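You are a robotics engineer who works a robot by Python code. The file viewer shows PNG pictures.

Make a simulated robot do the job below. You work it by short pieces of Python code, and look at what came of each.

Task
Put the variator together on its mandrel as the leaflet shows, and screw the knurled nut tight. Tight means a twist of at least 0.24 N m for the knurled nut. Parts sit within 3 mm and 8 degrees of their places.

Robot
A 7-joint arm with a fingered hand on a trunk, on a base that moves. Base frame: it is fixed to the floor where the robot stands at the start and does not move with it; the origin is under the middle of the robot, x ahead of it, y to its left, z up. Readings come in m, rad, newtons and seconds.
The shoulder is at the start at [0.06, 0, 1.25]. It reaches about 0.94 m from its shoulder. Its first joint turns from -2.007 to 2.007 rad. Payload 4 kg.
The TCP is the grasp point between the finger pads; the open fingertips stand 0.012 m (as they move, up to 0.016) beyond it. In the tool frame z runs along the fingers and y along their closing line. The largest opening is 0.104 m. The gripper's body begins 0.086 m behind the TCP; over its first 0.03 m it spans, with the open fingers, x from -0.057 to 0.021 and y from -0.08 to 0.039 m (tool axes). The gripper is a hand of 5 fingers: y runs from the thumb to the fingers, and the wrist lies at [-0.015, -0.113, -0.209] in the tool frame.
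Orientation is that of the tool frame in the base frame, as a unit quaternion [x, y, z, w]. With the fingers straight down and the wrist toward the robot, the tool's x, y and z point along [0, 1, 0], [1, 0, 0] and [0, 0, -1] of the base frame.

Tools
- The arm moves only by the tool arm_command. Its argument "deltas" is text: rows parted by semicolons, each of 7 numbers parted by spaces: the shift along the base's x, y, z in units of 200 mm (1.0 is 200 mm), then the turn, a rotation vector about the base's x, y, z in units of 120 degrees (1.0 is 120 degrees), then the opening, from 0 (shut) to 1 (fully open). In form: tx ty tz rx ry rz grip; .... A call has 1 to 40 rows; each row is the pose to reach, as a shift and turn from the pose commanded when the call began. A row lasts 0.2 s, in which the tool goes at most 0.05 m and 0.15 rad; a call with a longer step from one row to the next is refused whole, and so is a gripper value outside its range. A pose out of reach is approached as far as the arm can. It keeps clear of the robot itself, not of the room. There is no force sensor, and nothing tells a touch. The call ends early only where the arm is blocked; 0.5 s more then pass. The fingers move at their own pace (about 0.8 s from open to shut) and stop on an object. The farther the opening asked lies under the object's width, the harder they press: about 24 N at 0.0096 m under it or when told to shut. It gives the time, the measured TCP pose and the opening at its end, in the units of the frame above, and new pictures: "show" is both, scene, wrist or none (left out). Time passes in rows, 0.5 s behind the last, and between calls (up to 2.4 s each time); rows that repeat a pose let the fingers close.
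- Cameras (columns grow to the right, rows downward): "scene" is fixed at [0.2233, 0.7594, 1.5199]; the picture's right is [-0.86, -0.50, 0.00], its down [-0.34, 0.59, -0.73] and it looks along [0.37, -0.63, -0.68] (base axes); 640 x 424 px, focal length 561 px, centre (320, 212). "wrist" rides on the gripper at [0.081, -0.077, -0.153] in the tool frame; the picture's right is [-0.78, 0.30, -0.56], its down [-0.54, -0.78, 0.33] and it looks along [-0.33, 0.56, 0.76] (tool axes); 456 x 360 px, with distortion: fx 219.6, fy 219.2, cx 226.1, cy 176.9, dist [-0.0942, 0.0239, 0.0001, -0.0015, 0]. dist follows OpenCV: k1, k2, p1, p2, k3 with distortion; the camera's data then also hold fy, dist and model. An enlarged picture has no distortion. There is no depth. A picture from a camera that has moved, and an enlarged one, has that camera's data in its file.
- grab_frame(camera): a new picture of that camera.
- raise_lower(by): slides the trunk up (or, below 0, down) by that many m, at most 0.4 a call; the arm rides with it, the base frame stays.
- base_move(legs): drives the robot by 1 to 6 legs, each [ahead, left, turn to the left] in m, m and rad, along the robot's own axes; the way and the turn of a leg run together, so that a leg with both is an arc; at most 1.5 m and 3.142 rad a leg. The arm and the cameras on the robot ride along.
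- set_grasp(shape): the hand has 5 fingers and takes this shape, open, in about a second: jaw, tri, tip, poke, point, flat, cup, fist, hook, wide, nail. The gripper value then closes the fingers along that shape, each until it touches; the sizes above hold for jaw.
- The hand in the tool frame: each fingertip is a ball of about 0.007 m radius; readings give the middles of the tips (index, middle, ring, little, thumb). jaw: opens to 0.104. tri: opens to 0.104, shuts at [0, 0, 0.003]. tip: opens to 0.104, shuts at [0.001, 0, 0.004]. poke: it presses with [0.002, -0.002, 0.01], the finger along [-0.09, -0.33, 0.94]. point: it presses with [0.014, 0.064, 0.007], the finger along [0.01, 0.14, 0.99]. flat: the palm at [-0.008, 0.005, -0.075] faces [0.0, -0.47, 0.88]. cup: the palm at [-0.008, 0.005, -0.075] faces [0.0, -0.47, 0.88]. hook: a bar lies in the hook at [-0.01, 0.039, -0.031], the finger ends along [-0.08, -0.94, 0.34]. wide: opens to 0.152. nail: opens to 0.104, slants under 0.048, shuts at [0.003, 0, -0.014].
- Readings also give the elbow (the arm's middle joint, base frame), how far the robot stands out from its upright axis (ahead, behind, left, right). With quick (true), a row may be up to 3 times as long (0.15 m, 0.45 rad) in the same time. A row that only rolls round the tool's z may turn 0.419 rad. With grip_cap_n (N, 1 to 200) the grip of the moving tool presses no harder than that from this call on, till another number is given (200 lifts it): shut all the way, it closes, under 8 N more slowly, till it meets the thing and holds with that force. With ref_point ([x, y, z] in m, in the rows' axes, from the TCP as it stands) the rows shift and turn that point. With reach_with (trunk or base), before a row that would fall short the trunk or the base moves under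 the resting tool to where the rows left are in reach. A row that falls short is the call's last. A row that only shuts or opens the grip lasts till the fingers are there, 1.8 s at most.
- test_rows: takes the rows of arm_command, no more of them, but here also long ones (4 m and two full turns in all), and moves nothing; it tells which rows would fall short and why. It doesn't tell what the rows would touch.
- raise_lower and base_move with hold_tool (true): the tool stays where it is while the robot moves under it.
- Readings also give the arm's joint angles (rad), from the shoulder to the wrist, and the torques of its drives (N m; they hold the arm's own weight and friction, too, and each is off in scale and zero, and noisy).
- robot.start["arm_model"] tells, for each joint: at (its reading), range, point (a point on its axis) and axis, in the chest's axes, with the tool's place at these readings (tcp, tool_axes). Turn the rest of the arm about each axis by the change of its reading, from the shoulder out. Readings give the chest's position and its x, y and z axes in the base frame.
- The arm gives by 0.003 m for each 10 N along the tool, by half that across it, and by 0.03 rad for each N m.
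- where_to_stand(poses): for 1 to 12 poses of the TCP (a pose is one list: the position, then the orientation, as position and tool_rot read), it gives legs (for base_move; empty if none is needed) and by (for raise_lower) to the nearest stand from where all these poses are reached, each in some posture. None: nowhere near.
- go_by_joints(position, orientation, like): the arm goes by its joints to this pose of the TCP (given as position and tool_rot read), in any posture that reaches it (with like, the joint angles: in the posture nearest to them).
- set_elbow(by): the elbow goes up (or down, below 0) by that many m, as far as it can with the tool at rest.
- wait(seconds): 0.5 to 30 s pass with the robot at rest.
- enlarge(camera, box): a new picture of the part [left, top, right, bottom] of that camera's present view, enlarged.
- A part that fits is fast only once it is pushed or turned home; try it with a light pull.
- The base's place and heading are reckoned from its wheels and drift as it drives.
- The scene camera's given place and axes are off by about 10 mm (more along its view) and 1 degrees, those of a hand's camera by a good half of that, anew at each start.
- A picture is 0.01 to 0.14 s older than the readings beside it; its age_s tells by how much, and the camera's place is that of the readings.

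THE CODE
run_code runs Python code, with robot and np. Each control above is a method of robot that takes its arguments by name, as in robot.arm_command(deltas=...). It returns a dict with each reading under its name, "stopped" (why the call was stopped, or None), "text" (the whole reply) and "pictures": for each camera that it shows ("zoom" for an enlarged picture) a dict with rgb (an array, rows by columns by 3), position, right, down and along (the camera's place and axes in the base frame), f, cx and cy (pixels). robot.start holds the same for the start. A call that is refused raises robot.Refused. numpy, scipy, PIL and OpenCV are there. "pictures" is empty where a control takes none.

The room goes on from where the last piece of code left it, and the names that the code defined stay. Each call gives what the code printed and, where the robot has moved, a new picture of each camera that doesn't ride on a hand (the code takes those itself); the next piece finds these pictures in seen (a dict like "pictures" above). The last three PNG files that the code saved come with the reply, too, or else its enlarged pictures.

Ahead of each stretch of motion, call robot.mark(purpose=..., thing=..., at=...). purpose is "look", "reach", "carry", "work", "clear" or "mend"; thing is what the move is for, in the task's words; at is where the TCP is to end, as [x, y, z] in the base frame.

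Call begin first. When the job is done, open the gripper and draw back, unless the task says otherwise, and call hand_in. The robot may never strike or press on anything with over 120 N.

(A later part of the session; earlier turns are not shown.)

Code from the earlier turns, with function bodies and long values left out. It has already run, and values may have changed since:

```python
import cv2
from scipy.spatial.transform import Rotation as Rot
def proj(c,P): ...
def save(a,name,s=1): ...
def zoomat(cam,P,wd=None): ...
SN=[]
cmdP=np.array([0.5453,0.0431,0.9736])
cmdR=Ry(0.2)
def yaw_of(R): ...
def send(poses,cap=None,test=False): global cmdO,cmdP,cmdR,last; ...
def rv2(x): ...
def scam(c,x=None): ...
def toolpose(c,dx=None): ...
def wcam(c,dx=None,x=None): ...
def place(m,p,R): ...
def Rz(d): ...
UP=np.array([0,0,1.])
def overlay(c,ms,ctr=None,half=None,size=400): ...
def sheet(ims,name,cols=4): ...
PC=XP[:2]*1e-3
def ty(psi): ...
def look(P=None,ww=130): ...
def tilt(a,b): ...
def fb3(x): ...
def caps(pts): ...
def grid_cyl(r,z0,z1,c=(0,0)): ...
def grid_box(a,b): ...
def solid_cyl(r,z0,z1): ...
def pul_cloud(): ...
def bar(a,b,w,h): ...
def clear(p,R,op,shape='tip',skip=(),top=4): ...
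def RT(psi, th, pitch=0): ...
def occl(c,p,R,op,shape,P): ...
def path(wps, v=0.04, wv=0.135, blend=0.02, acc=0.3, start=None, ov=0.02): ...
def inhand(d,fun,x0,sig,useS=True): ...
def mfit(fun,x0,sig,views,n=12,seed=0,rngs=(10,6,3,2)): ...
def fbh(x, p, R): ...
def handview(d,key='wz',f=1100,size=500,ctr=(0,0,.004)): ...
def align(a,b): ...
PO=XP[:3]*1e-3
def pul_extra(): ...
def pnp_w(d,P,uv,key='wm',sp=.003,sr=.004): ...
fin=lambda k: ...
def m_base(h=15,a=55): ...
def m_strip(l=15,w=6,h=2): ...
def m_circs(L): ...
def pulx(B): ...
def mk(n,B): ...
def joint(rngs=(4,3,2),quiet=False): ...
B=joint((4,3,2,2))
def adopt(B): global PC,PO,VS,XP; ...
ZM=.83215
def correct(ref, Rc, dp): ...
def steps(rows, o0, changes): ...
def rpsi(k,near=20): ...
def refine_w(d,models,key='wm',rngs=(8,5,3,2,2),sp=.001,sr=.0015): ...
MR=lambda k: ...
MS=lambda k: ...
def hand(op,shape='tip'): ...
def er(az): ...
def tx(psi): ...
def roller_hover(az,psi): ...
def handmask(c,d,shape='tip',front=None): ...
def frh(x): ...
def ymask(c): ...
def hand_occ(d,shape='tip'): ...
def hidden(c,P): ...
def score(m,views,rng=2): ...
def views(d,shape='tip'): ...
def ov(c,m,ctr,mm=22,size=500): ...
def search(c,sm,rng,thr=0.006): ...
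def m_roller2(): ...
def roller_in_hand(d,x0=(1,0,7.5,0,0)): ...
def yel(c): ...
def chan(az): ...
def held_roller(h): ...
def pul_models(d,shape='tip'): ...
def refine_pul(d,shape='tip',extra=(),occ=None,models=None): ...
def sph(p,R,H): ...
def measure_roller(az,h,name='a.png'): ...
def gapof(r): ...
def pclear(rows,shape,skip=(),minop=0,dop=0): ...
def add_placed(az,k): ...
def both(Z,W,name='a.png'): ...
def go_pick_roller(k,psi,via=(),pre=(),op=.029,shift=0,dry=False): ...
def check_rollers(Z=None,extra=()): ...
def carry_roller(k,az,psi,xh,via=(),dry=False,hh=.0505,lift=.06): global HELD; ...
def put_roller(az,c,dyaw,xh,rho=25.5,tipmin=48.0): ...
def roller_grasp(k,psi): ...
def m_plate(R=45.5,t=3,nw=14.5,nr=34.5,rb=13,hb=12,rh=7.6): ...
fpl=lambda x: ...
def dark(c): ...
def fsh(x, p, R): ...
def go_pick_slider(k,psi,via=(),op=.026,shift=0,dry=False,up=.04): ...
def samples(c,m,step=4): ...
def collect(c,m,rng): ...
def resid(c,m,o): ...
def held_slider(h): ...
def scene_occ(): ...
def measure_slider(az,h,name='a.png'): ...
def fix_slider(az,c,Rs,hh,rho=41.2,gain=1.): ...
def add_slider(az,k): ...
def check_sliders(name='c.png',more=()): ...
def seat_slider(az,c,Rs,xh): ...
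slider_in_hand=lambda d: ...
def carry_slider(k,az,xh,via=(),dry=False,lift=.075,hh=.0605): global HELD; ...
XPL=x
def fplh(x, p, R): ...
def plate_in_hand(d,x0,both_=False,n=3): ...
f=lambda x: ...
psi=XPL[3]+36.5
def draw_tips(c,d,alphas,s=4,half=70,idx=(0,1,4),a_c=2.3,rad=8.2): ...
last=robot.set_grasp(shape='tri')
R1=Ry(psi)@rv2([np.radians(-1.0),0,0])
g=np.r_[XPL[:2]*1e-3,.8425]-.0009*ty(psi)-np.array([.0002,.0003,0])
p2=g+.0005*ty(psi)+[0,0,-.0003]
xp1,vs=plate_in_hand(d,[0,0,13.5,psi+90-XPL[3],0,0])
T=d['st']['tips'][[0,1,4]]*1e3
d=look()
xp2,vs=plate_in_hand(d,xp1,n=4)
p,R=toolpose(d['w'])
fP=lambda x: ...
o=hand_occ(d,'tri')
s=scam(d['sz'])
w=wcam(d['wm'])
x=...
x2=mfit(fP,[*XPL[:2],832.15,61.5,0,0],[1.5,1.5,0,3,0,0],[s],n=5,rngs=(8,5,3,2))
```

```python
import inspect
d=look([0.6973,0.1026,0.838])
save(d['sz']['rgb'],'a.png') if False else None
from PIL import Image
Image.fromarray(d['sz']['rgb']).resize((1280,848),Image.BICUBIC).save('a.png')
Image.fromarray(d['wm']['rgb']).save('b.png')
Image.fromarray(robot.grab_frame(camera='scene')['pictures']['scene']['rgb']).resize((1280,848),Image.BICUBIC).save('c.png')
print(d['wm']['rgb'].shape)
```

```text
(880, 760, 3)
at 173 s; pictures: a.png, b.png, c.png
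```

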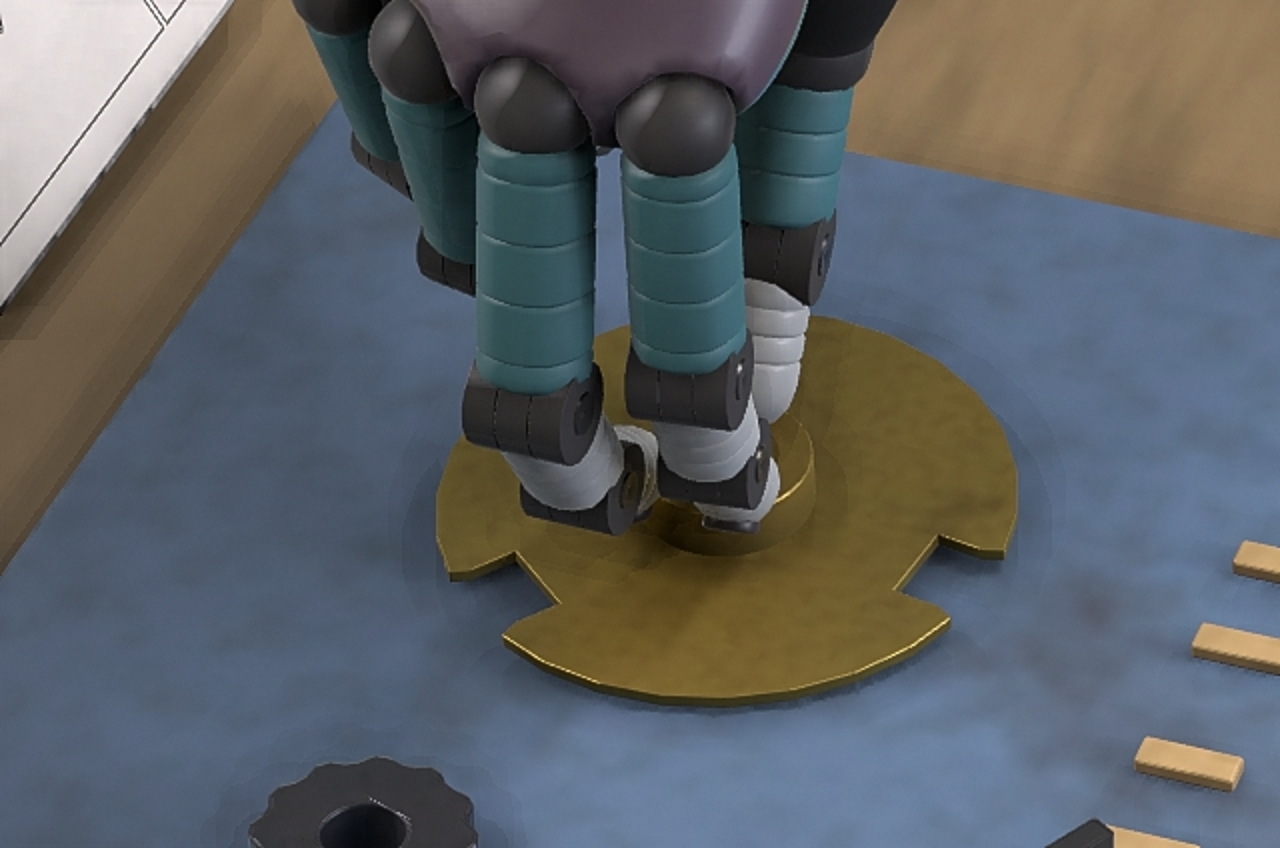

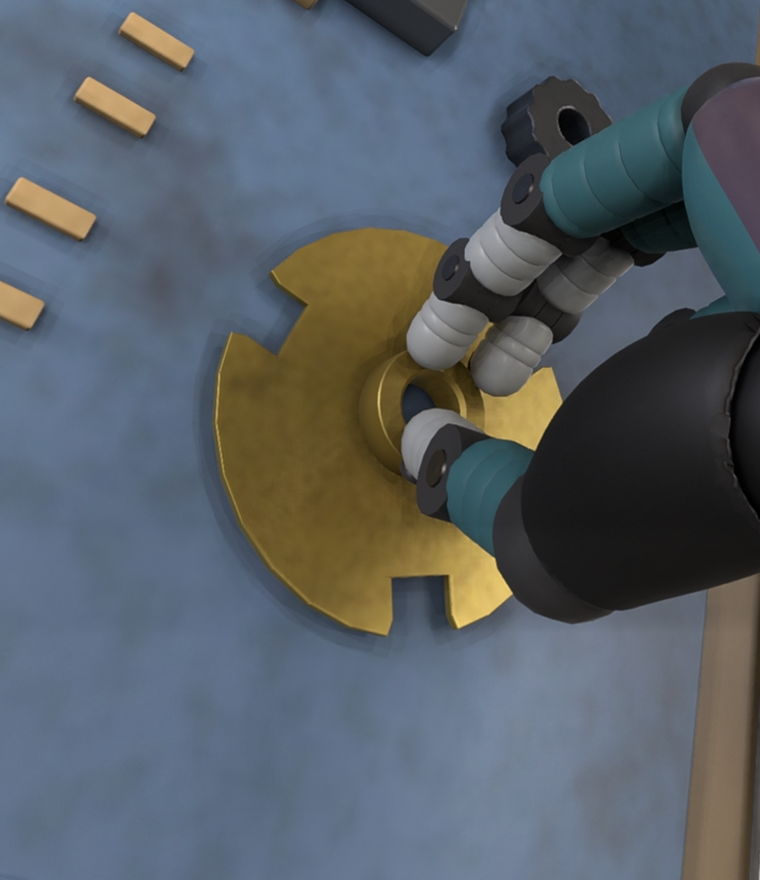

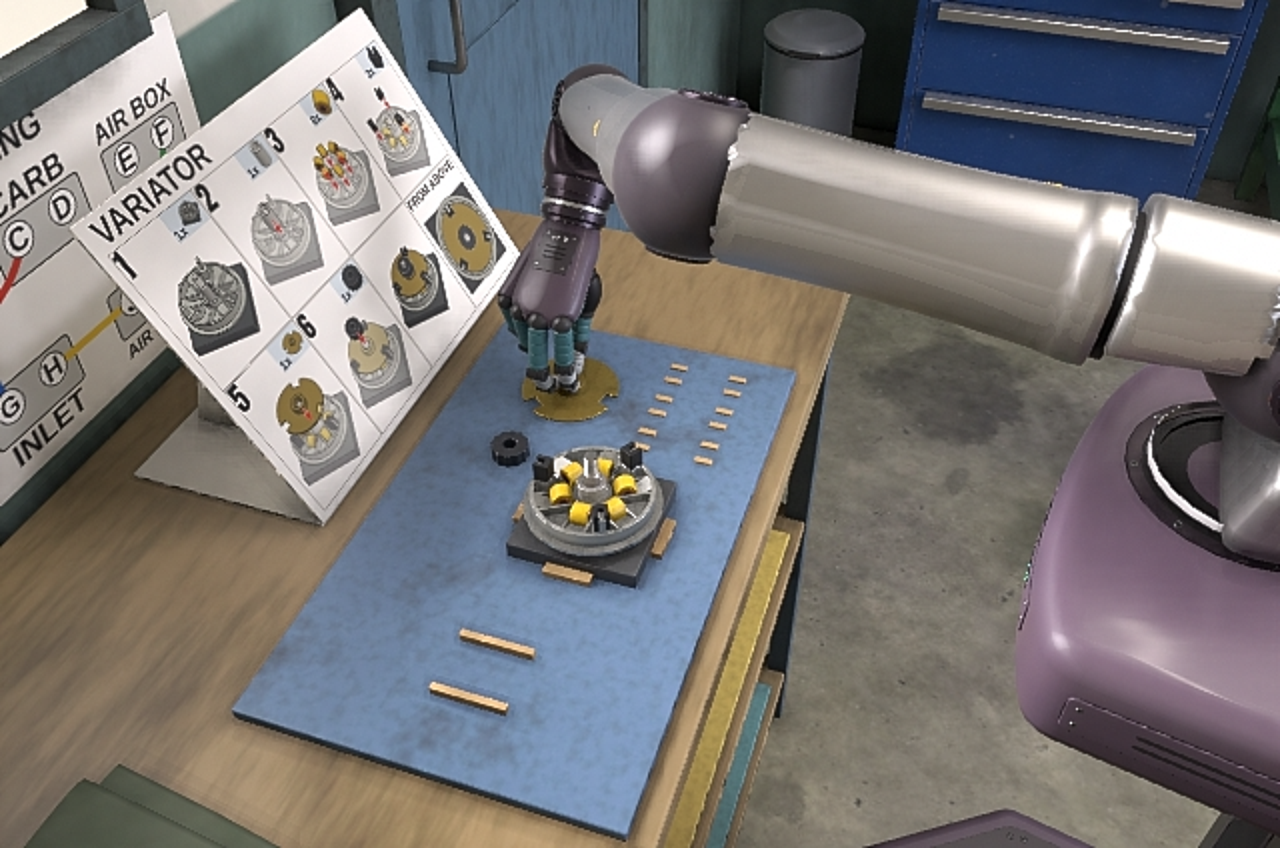

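```python
print(len(SN))
for i in range(-8,0):
    s=SN[i]; print(i, s['cmd'][0].round(4), s['st']['p'].round(4), s['st']['op'], s['sz']['cx'], s['sz']['cy'], s['sz']['f'])
def warp_to(src,dst):
    # same camera, different crop
    k=dst['f']/src['f']
    M=np.array([[k,0,dst['cx']-k*src['cx']],[0,k,dst['cy']-k*src['cy']]])
    return cv2.warpAffine(src['rgb'],M,(dst['rgb'].shape[1],dst['rgb'].shape[0]),flags=cv2.INTER_CUBIC)
ims=[warp_to(SN[i]['sz'],SN[-1]['sz']) for i in (-5,-4,-3,-1)]
ims=[cv2.resize(im[100:400,180:560],None,fx=2,fy=2,interpolation=cv2.INTER_CUBIC) for im in ims]
sheet(ims,'a.png',2)
```

```text
53
-8 [0.6986 0.1016 0.8625] [0.6977 0.1011 0.8615] 0.0358 573.8 418.0 3352.2
-7 [0.698  0.1032 0.8481] [0.6967 0.1028 0.847 ] 0.0732 573.6 381.1 3389.2
-6 [0.6974 0.1033 0.8429] [0.6971 0.1032 0.8453] 0.0591 573.8 376.2 3352.2
-5 [0.6974 0.1033 0.8589] [0.6967 0.1031 0.8569] 0.0602 574.2 403.4 3357.5
-4 [0.6974 0.1021 0.853 ] [0.6964 0.1009 0.8528] 0.0278 568.2 397.4 3357.5
-3 [0.6973 0.1026 0.8422] [0.6956 0.1012 0.8456] 0.0222 564.8 376.2 3352.2
-2 [0.6973 0.1026 0.8552] [0.6964 0.1031 0.8544] 0.0133 574.2 397.4 3357.5
-1 [0.6973 0.1026 0.8552] [0.6964 0.1031 0.8544] 0.0133 570.8 358.3 3352.2
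at 173 s; pictures: a.png
```

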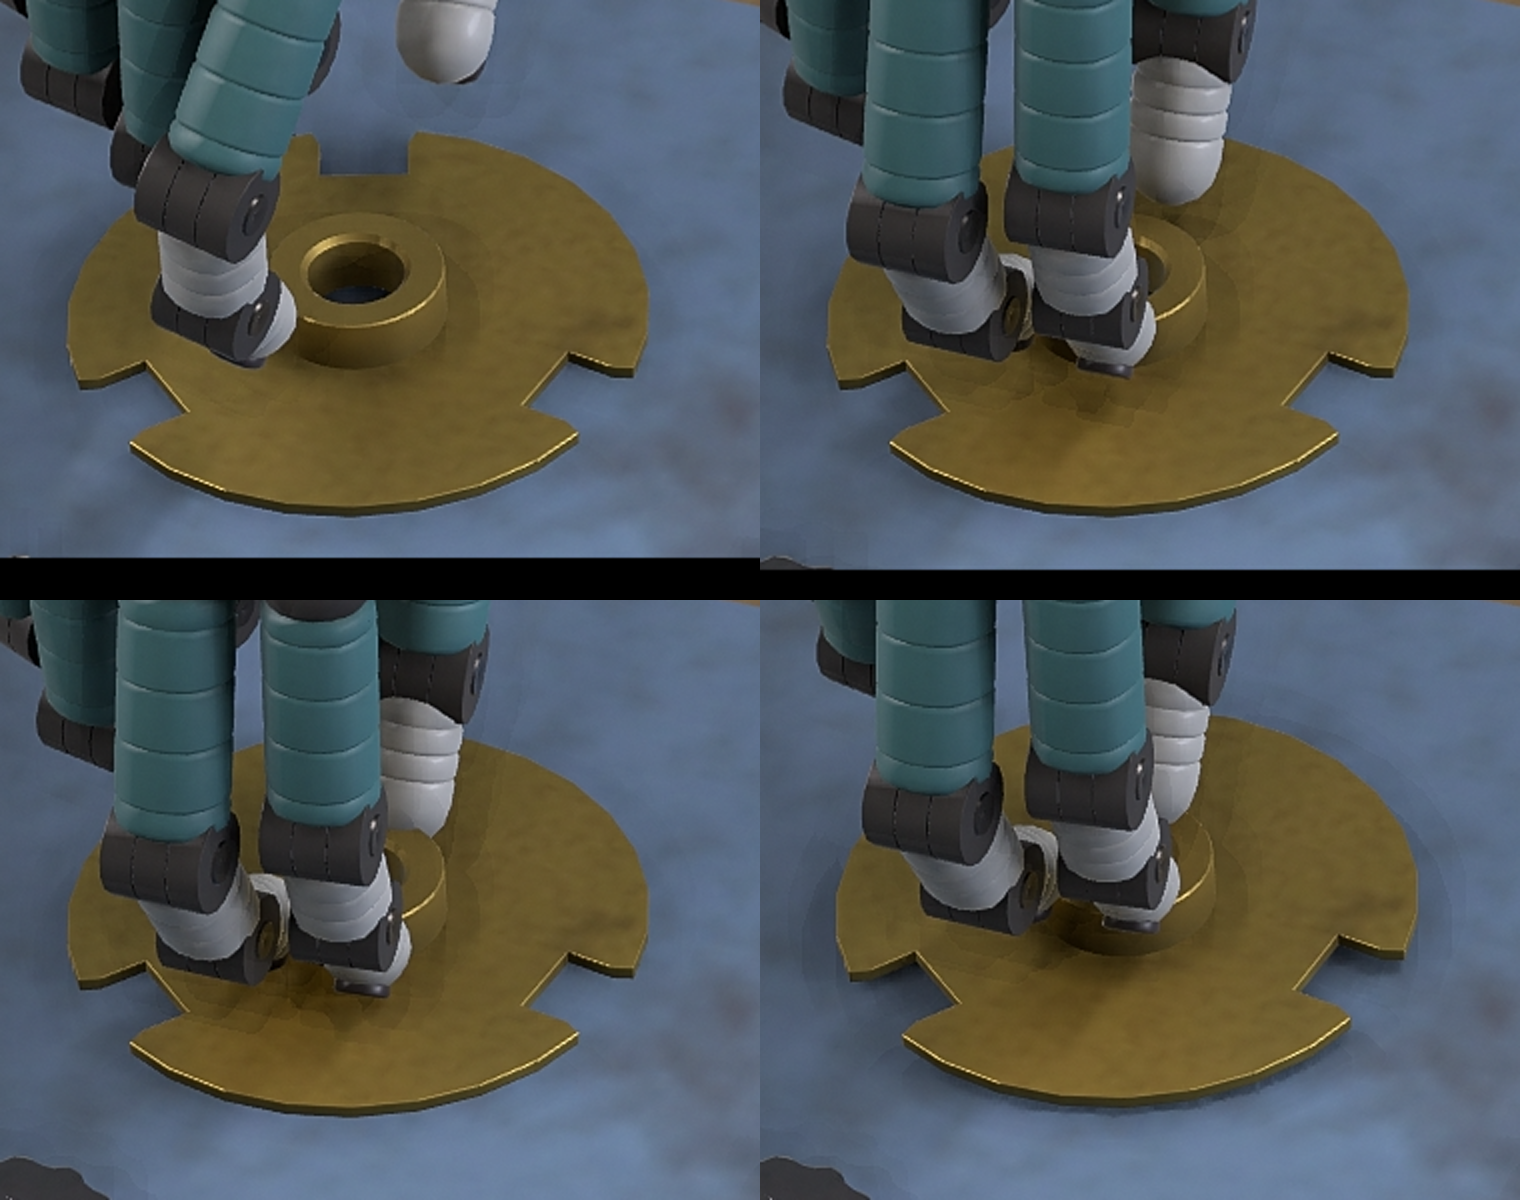

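```python
d0=SN[-1]
robot.mark(purpose='carry',thing='variator ramp plate',at=[0.5873,0.2362,0.9036])
p0=cmdP.copy()
rows=[(p0+[0,0,z],cmdR,0) for z in (.001,.003,.0055,.0075,.008)]
send(rows)
d1=look()
print(last['text'][:420])
a=d0['wm']['rgb'][200:680,180:620];b=d1['wm']['rgb'][200:680,180:620]
sheet([cv2.resize(x,None,fx=1.7,fy=1.7,interpolation=cv2.INTER_CUBIC) for x in(a,b)],'a.png',2)
Image.fromarray(d1['sz']['rgb']).resize((1280,848),Image.BICUBIC).save('b.png')
```

```text
rows 5 t 174.0 stop None p [0.696  0.1024 0.8624] err mm [-1.3 -0.2 -0.8] rot err deg [-0.08 -0.07 -0.29] yaw 97.8 op 0.0131
time_s: 174.0
position: [0.696, 0.1024, 0.8624]
tool_rot: [-0.068, 0.998, 0.008, 0.0]
opening: 0.0131
shape: tri
fingertips: [[0.0076, 0.0111, 0.0029], [-0.009, 0.0133, 0.0042], [-0.025, -0.0039, -0.0664], [-0.0364, -0.0053, -0.0711], [0.001, -0.0114, 0.001]]
joint angles: [-0.129, 1.496, -1.134, 1.031, -1.506, -1.796, 0.579]
joint torques: [0.62, -30.12, -3.79, -2.29, 0.44, -1.28, 0.08]
elbow: [0.4995, 0.2335, 1.184
at 174 s; pictures: scene, a.png, b.png
```

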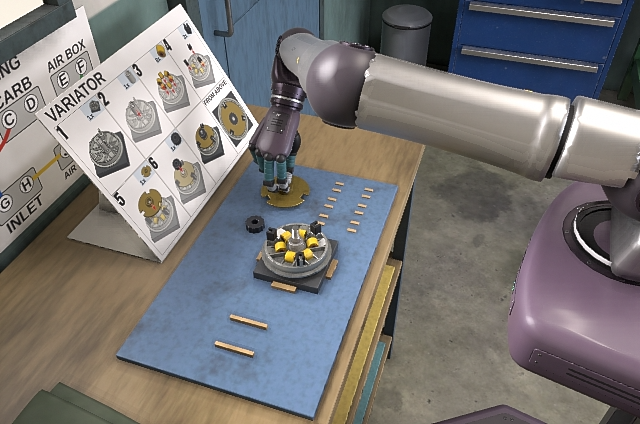

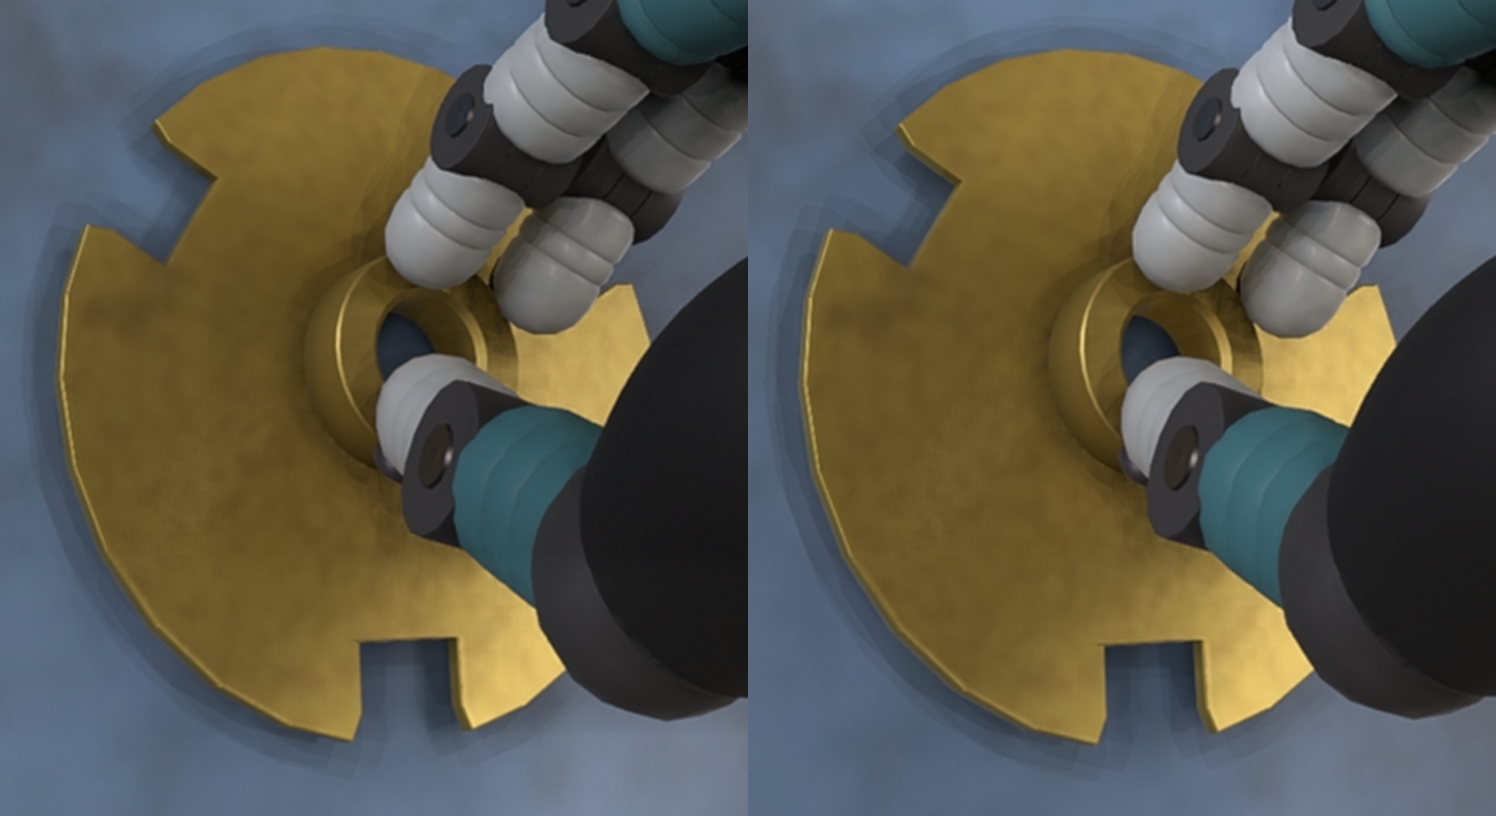

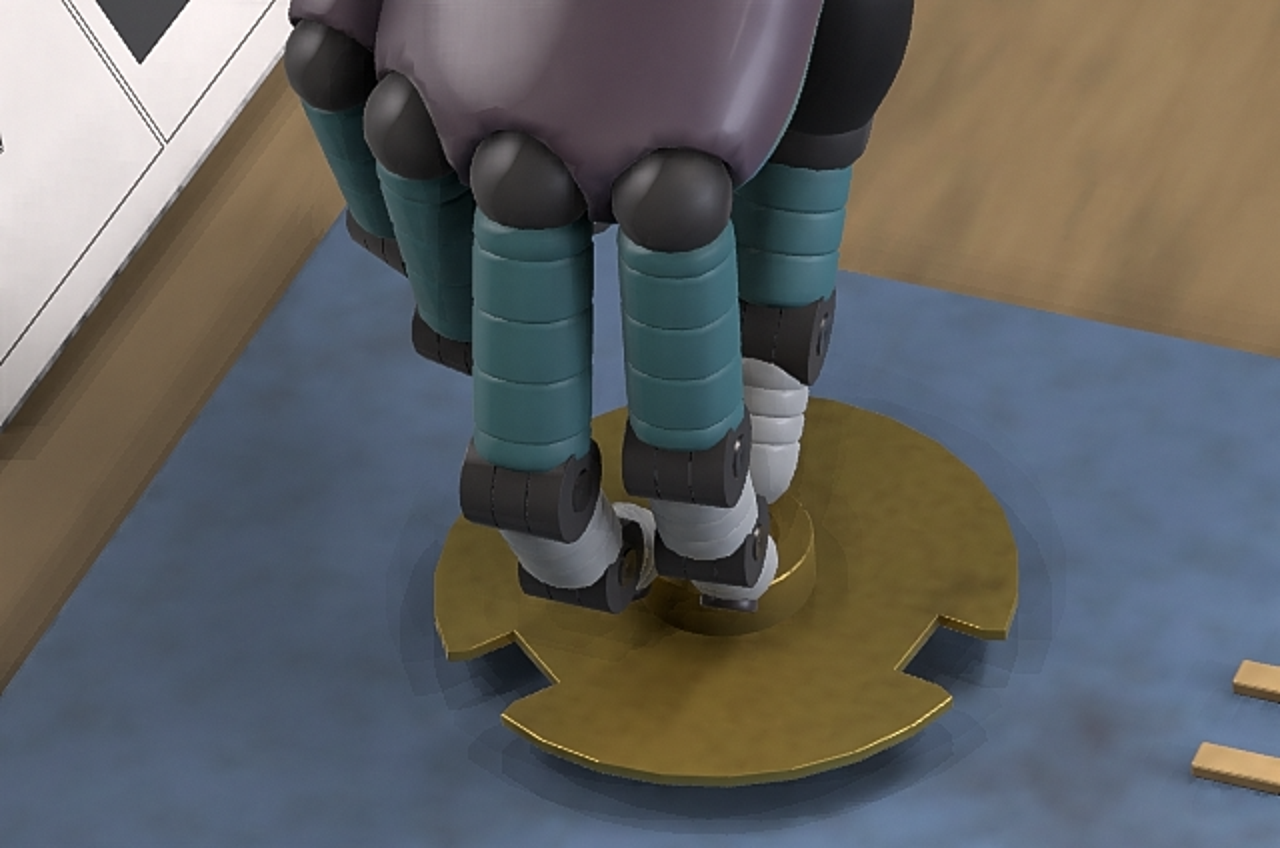

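```python
for dd in (d0,d1):
    x,vs=plate_in_hand(dd,[0,0,19,126,0,0],False,4);print(x.round(2));dd['xh']=x
c=robot.grab_frame(camera='scene')['pictures']['scene']
Z=zoomat('scene',[PC[0],PC[1],0.885])
Image.fromarray(Z['rgb']).resize((1280,848),Image.BICUBIC).save('b.png')
```

```text
score 0.76
[  0.39  -1.16  19.75 125.34   2.24  -0.28]
   score 0.77
[  0.64  -1.61  19.92 125.16   2.19  -0.44]
at 174 s; pictures: b.png
```

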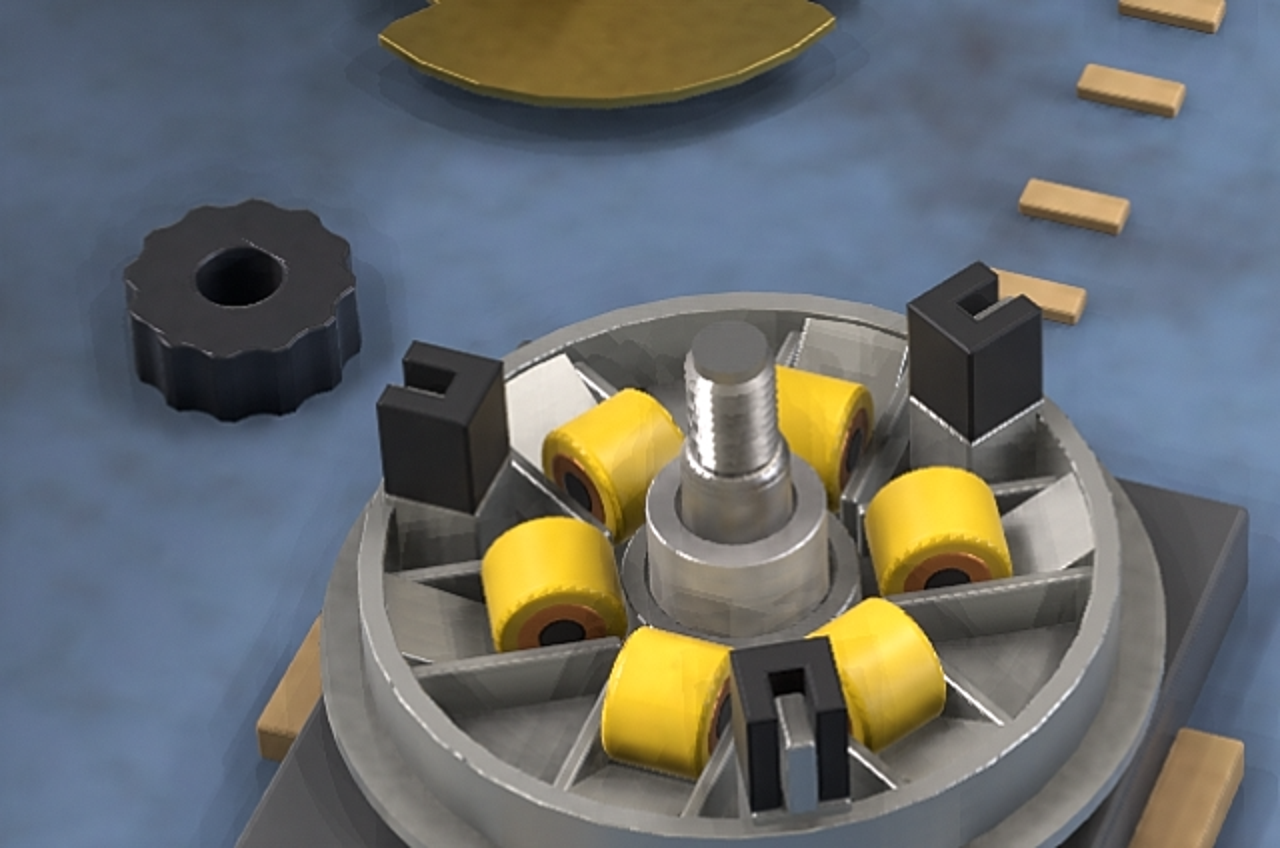

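```python
def shift(a,b,box):
    l,t,r,bo=box
    A=cv2.cvtColor(a,cv2.COLOR_RGB2GRAY).astype(np.float32);Bm=cv2.cvtColor(b,cv2.COLOR_RGB2GRAY).astype(np.float32)
    A=cv2.GaussianBlur(A,(0,0),1.2);Bm=cv2.GaussianBlur(Bm,(0,0),1.2)
    m=14;res=cv2.matchTemplate(Bm[t-m:bo+m,l-m:r+m],A[t:bo,l:r],cv2.TM_CCOEFF_NORMED);y,x=np.unravel_index(res.argmax(),res.shape)
    f=lambda a,b,c:(a-c)/(2*(a-2*b+c))
    return np.round([x-m+f(*res[y,x-1:x+2]),y-m+f(*res[y-1:y+2,x]),res.max()],2)
PB={'index':(412,300,470,350),'middle':(485,335,535,385),'thumb':(420,430,470,505),'boss':(355,375,402,440),'notchA':(225,285,315,360),'notchB':(385,565,465,625),'palm':(640,110,740,250)}
for k,bx in PB.items():print(k,shift(d0['wm']['rgb'],d1['wm']['rgb'],bx))
a=d0['sz'];b=d1['sz']
pa=proj(a,d0['st']['p']-[0,0,.01])[0];pb=proj(b,d1['st']['p']-[0,0,.01])[0]
def crop(c,p,h=60):return cv2.resize(c['rgb'][int(p[1])-h:int(p[1])+h,int(p[0])-h:int(p[0])+h],None,fx=6,fy=6,interpolation=cv2.INTER_CUBIC)
sheet([(255*(crop(a,pa+[35,10])/255.)**.6).astype(np.uint8),(255*(crop(b,pb+[35,10])/255.)**.6).astype(np.uint8)],'a.png',2)
print(pa,pb)
print(d1['wm']['f']/0.2/1e3,'px per mm')
```

```text
index [-0.44  2.48  0.99]
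middle [-0.7   1.98  0.98]
thumb [-1.16  0.31  0.99]
boss [-2.24  1.73  0.99]
notchA [-3.55  2.53  0.91]
notchB [-1.71  1.79  0.99]
palm [0.11 0.77 1.  ]
[320.1989 198.1521] [321.2074 237.3303]
4.392 px per mm
at 174 s; pictures: a.png
```

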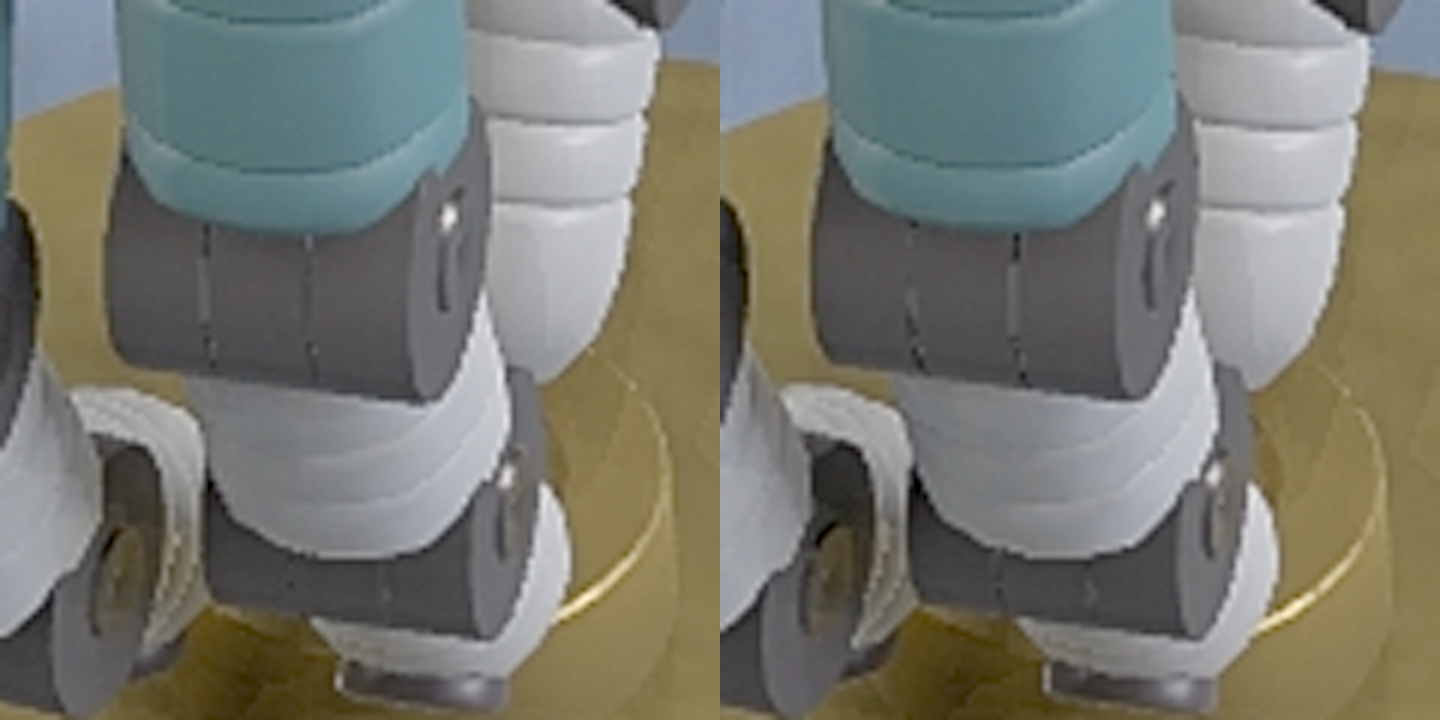

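```python
a=d0['sz'];b=d1['sz'];bw=warp_to(b,a)
# hand rose 8 mm: pre-shift
sh=proj(a,d0['st']['p']+[0,0,.008])[0]-proj(a,d0['st']['p'])[0];print(sh)
bw2=cv2.warpAffine(bw,np.float32([[1,0,-sh[0]],[0,1,-sh[1]]]),(bw.shape[1],bw.shape[0]),flags=cv2.INTER_CUBIC)
SB={'index tip':(335,235,385,270),'middle':(255,225,315,270),'thumb':(375,140,410,200),'boss':(388,205,415,255),'notchL':(225,265,290,320),'notchR':(440,260,505,315),'knuckles':(240,25,370,90)}
for k,bx in SB.items():print(k,shift(a['rgb'],bw2,bx))
Rt=d0['st']['R']
for i,n in enumerate('xyz'):
    P=d0['st']['p']-[0,0,.012]
    print(n,'scene px/mm',(proj(a,P+Rt[:,i]*.001)[0]-proj(a,P)[0]).round(2),'wrist',(proj(d0['wm'],P+Rt[:,i]*.001)[0]-proj(d0['wm'],P)[0]).round(2))
```

```text
[ -1.3196 -19.9519]
index tip [ 0.35 -0.7   0.99]
middle [ 0.43 -0.71  0.99]
thumb [0.94 0.09 1.  ]
boss [0.82 0.47 0.97]
notchL [1.37 1.79 0.88]
notchR [-4.19  9.59  0.71]
knuckles [-0.26 -2.09  0.99]
x scene px/mm [2.88 0.78] wrist [-3.52 -2.11]
y scene px/mm [-1.38  1.86] wrist [ 1.39 -3.97]
z scene px/mm [0.14 2.47] wrist [-2.41  0.79]
at 174 s; pictures: none, as the robot has not moved
```

```python
last=robot.wait(seconds=1.5)
d2=look()
print(last['text'][:330])
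for k,bx in PB.items():print(k,shift(d1['wm']['rgb'],d2['wm']['rgb'],bx))
a=d1['sz'];b=d2['sz'];bw=warp_to(b,a)
for k,bx in SB.items():print(k,shift(a['rgb'],bw,(bx[0],bx[1]+39,bx[2],bx[3]+39)))
Image.fromarray(d2['sz']['rgb']).resize((1280,848),Image.BICUBIC).save('b.png')
```

```text
time_s: 175.5
position: [0.696, 0.1023, 0.8623]
tool_rot: [-0.068, 0.998, 0.008, 0.0]
opening: 0.013
shape: tri
fingertips: [[0.0076, 0.0111, 0.0029], [-0.009, 0.0133, 0.0042], [-0.025, -0.0039, -0.0664], [-0.0364, -0.0053, -0.0711], [0.001, -0.0114, 0.001]]
joint angles: [-0.129, 1.496, -1.134, 1.031, -1.506, -1.794, 0.579]
joi
index [-0.66 -0.08  1.  ]
middle [-0.49 -0.28  0.99]
thumb [ 0.11 -1.31  1.  ]
boss [-0.36 -0.21  0.99]
notchA [-0.85  0.63  1.  ]
notchB [ 0.51 -0.11  1.  ]
palm [-0.01 -0.27  1.  ]
index tip [ 0.87 -0.07  1.  ]
middle [0.86 0.15 1.  ]
thumb [0.09 0.62 0.99]
boss [ 0.58 -0.33  0.98]
notchL [0.87 0.49 1.  ]
notchR [ 0.95 -0.53  0.99]
knuckles [0.16 0.03 1.  ]
at 175 s; pictures: scene, b.png
```

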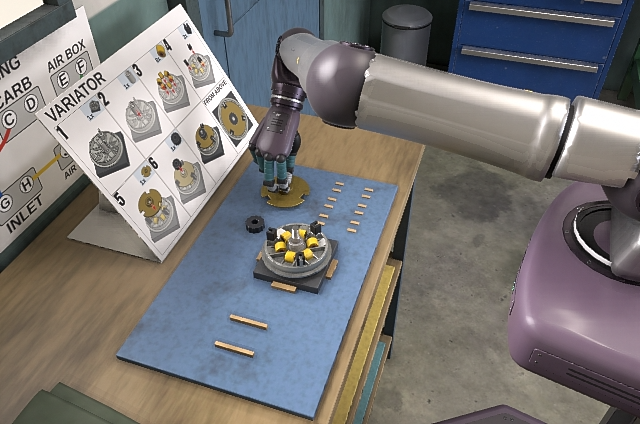

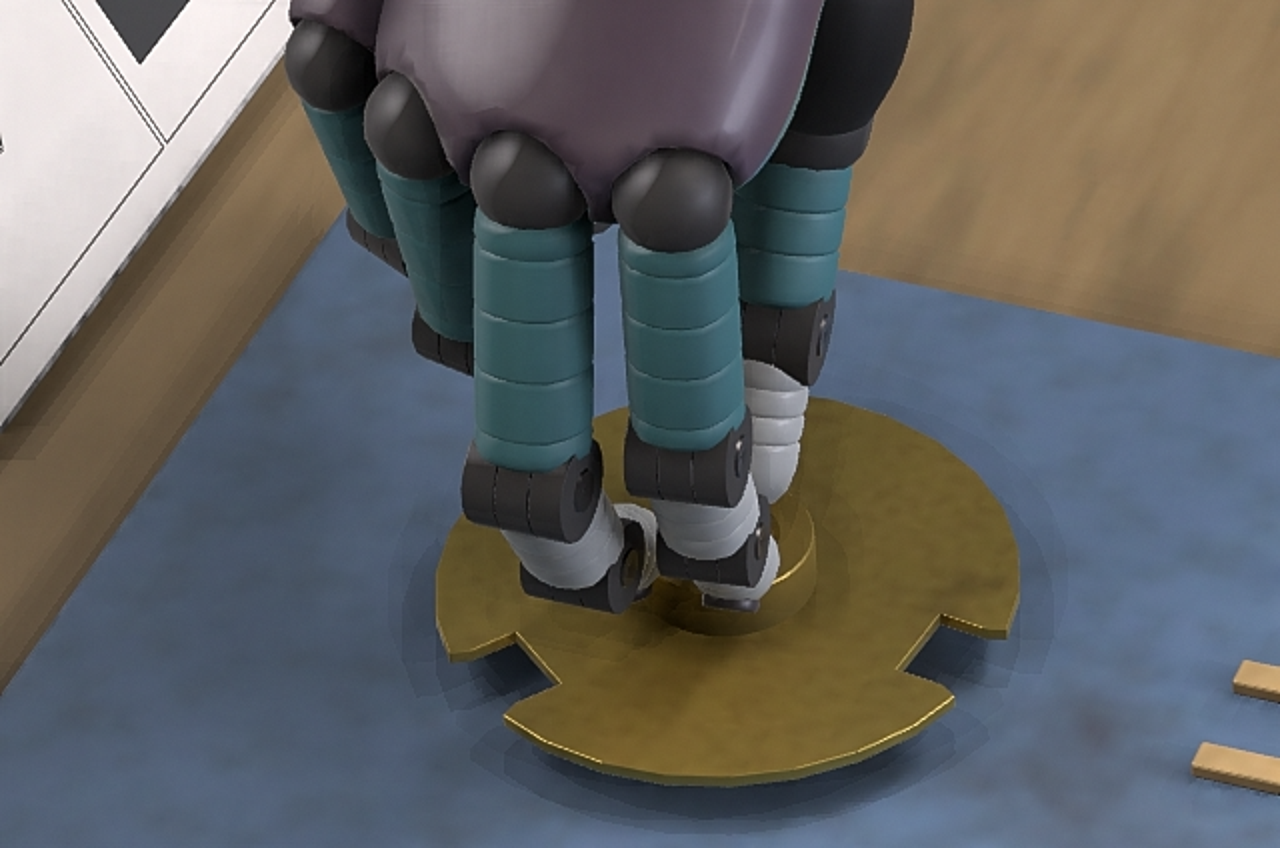

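```python
x2,vs=plate_in_hand(d2,d1['xh'],False,4);print('wrist only',x2.round(2))
p,R=toolpose(d2['w']);o=hand_occ(d2,'tri')
s=scam(d2['sz']);s['occ']=o
m,c,Rp=fplh(x2,p,R);print(c,np.degrees(np.arctan2(Rp[1,0],Rp[0,0])),np.degrees(Rp[:2,2]))
xs=mfit(fP,[*(c*1e3),np.degrees(np.arctan2(Rp[1,0],Rp[0,0])),0,0],[1,1,1,1,1,1],[s],n=5,rngs=(8,5,3,2));print('scene only',xs.round(2))
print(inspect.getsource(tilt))
sheet([ov(vs[0],m,c,55,700),ov(s,fP(xs),c,55,700)],'a.png',2)
print(B['nut'])
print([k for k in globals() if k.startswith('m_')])
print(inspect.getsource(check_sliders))
```

```text
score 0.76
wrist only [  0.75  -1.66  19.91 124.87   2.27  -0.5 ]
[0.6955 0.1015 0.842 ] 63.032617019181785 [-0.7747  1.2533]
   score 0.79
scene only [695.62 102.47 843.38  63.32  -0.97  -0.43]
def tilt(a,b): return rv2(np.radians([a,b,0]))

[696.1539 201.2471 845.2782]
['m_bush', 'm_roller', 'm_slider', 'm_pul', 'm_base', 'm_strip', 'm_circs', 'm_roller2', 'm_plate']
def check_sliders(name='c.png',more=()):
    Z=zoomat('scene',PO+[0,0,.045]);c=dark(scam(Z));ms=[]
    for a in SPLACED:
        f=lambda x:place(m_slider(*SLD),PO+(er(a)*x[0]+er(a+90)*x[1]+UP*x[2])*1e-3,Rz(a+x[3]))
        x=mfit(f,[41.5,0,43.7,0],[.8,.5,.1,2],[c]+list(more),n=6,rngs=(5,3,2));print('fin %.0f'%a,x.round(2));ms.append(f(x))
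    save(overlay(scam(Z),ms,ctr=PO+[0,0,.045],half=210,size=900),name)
at 175 s; pictures: a.png
```

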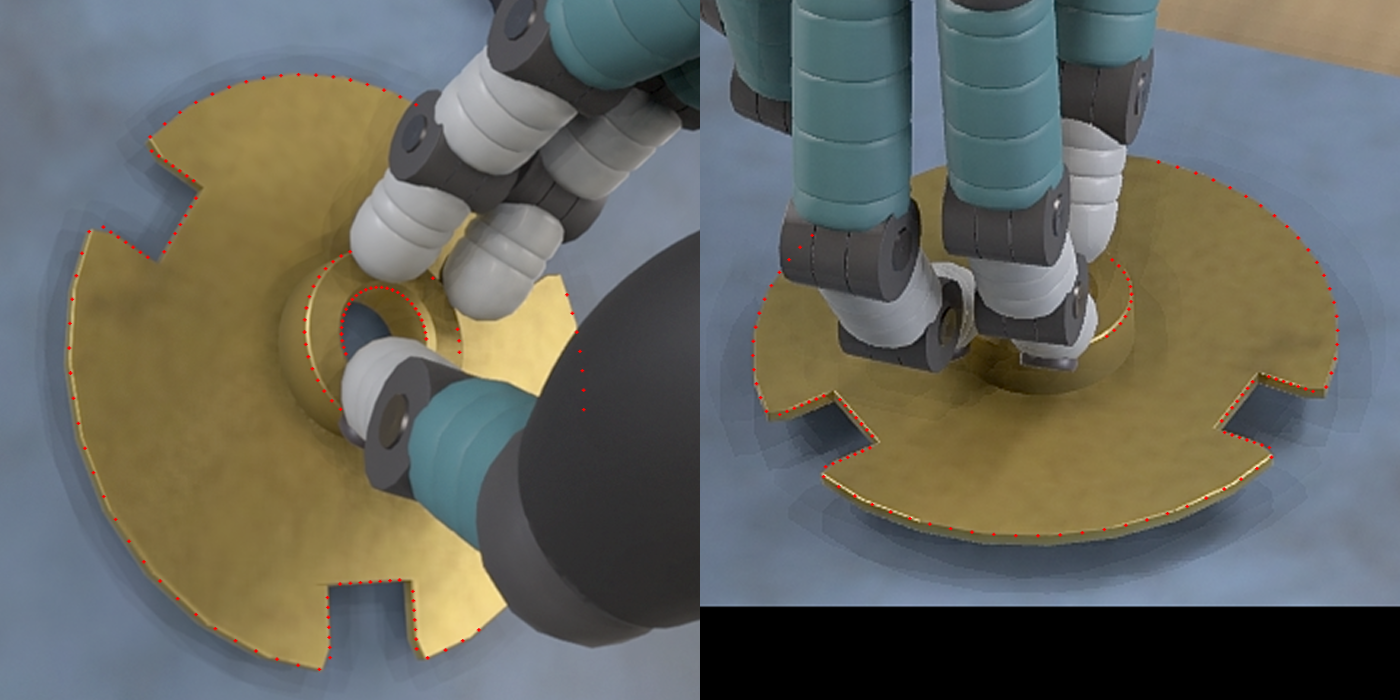

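```python
cpl=np.array([.6956,.1020,.8427]);nrm=np.array([np.radians(-.6),np.radians(1.1),1]);nrm/=np.linalg.norm(nrm)
ax=np.cross(nrm,UP);Rlev=rv2(ax)
Rc=Rz(11.3-63.15)@Rlev
tgt=np.r_[PC,ZM+.0855]
P1,R1=correct(cpl,Rc,tgt-cpl)
print(P1,yaw_of(R1),np.degrees(R1[:2,2]))
p0=cmdP.copy()
mid=p0+(P1-p0)*.22;mid[2]=P1[2]+.001
Rm=Rot.from_rotvec(Rot.from_matrix(R1@cmdR.T).as_rotvec()*.36).as_matrix()@cmdR
rows=path([(mid,Rm,0),(P1,R1,0)],v=.021,blend=.04,acc=.11)
pp=np.array([r[0] for r in rows]);print(len(rows));print(np.c_[(np.linalg.norm(pp[:,:2]-PC,axis=1)*1e3).round(),((pp[:,2]-.0205-ZM)*1e3).round(),(np.linalg.norm(np.diff(np.r_[[p0],pp],axis=0),axis=1)*1e3).round(1)].T)
print(send(rows,test=True))
```

```text
[0.5887 0.2348 0.9381] 46.2184710487561 [1.1858 1.8727]
16
[[172.  170.  165.  159.  152.  141.  125.  105.   84.   63.   44.   29.   17.    9.    4.    2. ]
 [ 12.   17.   26.   38.   53.   69.   80.   86.   86.   86.   86.   86.   86.   86.   86.   85. ]
 [  2.    5.7   9.6  13.4  17.1  18.9  20.   20.7  20.8  20.8  18.5  15.2  11.9   8.5   4.9   2. ]]
every row is in reach
fingertips at the last pose, as now bent (base frame): [[0.589, 0.248, 0.935], [0.603, 0.238, 0.934], [0.601, 0.213, 1.003], [0.609, 0.203, 1.008], [0.578, 0.227, 0.936]]
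at 175 s; pictures: scene
```

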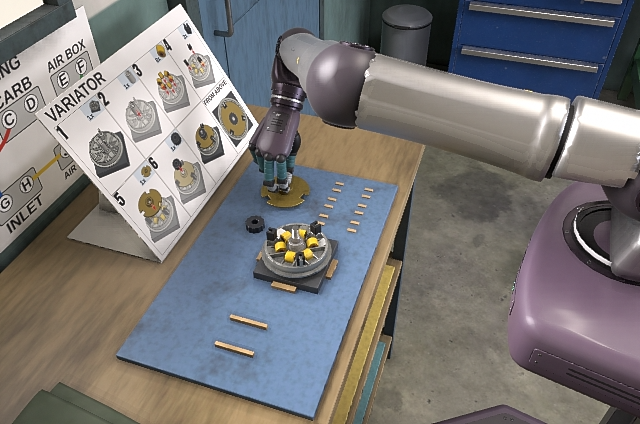

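```python
robot.mark(purpose='carry',thing='variator ramp plate',at=[float(P1[0]),float(P1[1]),0.922])
send(rows)
d3=look(np.r_[PC,.905])
print(last['text'][:330])
for k,bx in PB.items():
    try:print(k,shift(d2['wm']['rgb'],d3['wm']['rgb'],bx))
    except Exception as e:print(k,e)
Image.fromarray(d3['sz']['rgb']).resize((1280,848),Image.BICUBIC).save('a.png')
Image.fromarray(d3['wm']['rgb']).save('b.png')
```

```text
rows 16 t 179.1 stop None p [0.5871 0.2347 0.9374] err mm [-1.6 -0.1 -0.7] rot err deg [-0.56  0.16  0.19] yaw 46.4 op 0.013
time_s: 179.1
position: [0.5871, 0.2347, 0.9374]
tool_rot: [0.371, 0.928, 0.014, 0.004]
opening: 0.013
shape: tri
fingertips: [[0.0083, 0.0101, 0.0028], [-0.0079, 0.0132, 0.003], [-0.025, -0.0039, -0.0664], [-0.0364, -0.0053, -0.0711], [0.001, -0.0114, 0.001]]
joint angles: [-0.763, 1.091, -1.18, 2.047, -1.223, -1.354, 0.983]
jo
index [9.17 3.52 0.44]
middle shift.<locals>.<lambda>() missing 3 required positional arguments: 'a', 'b', and 'c'
thumb [-2.06  4.14  0.88]
boss [3.21 3.95 0.73]
notchA shift.<locals>.<lambda>() missing 3 required positional arguments: 'a', 'b', and 'c'
notchB shift.<locals>.<lambda>() missing 3 required positional arguments: 'a', 'b', and 'c'
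palm [-0.21 -1.25  0.8 ]
at 179 s; pictures: scene, a.png, b.png
```

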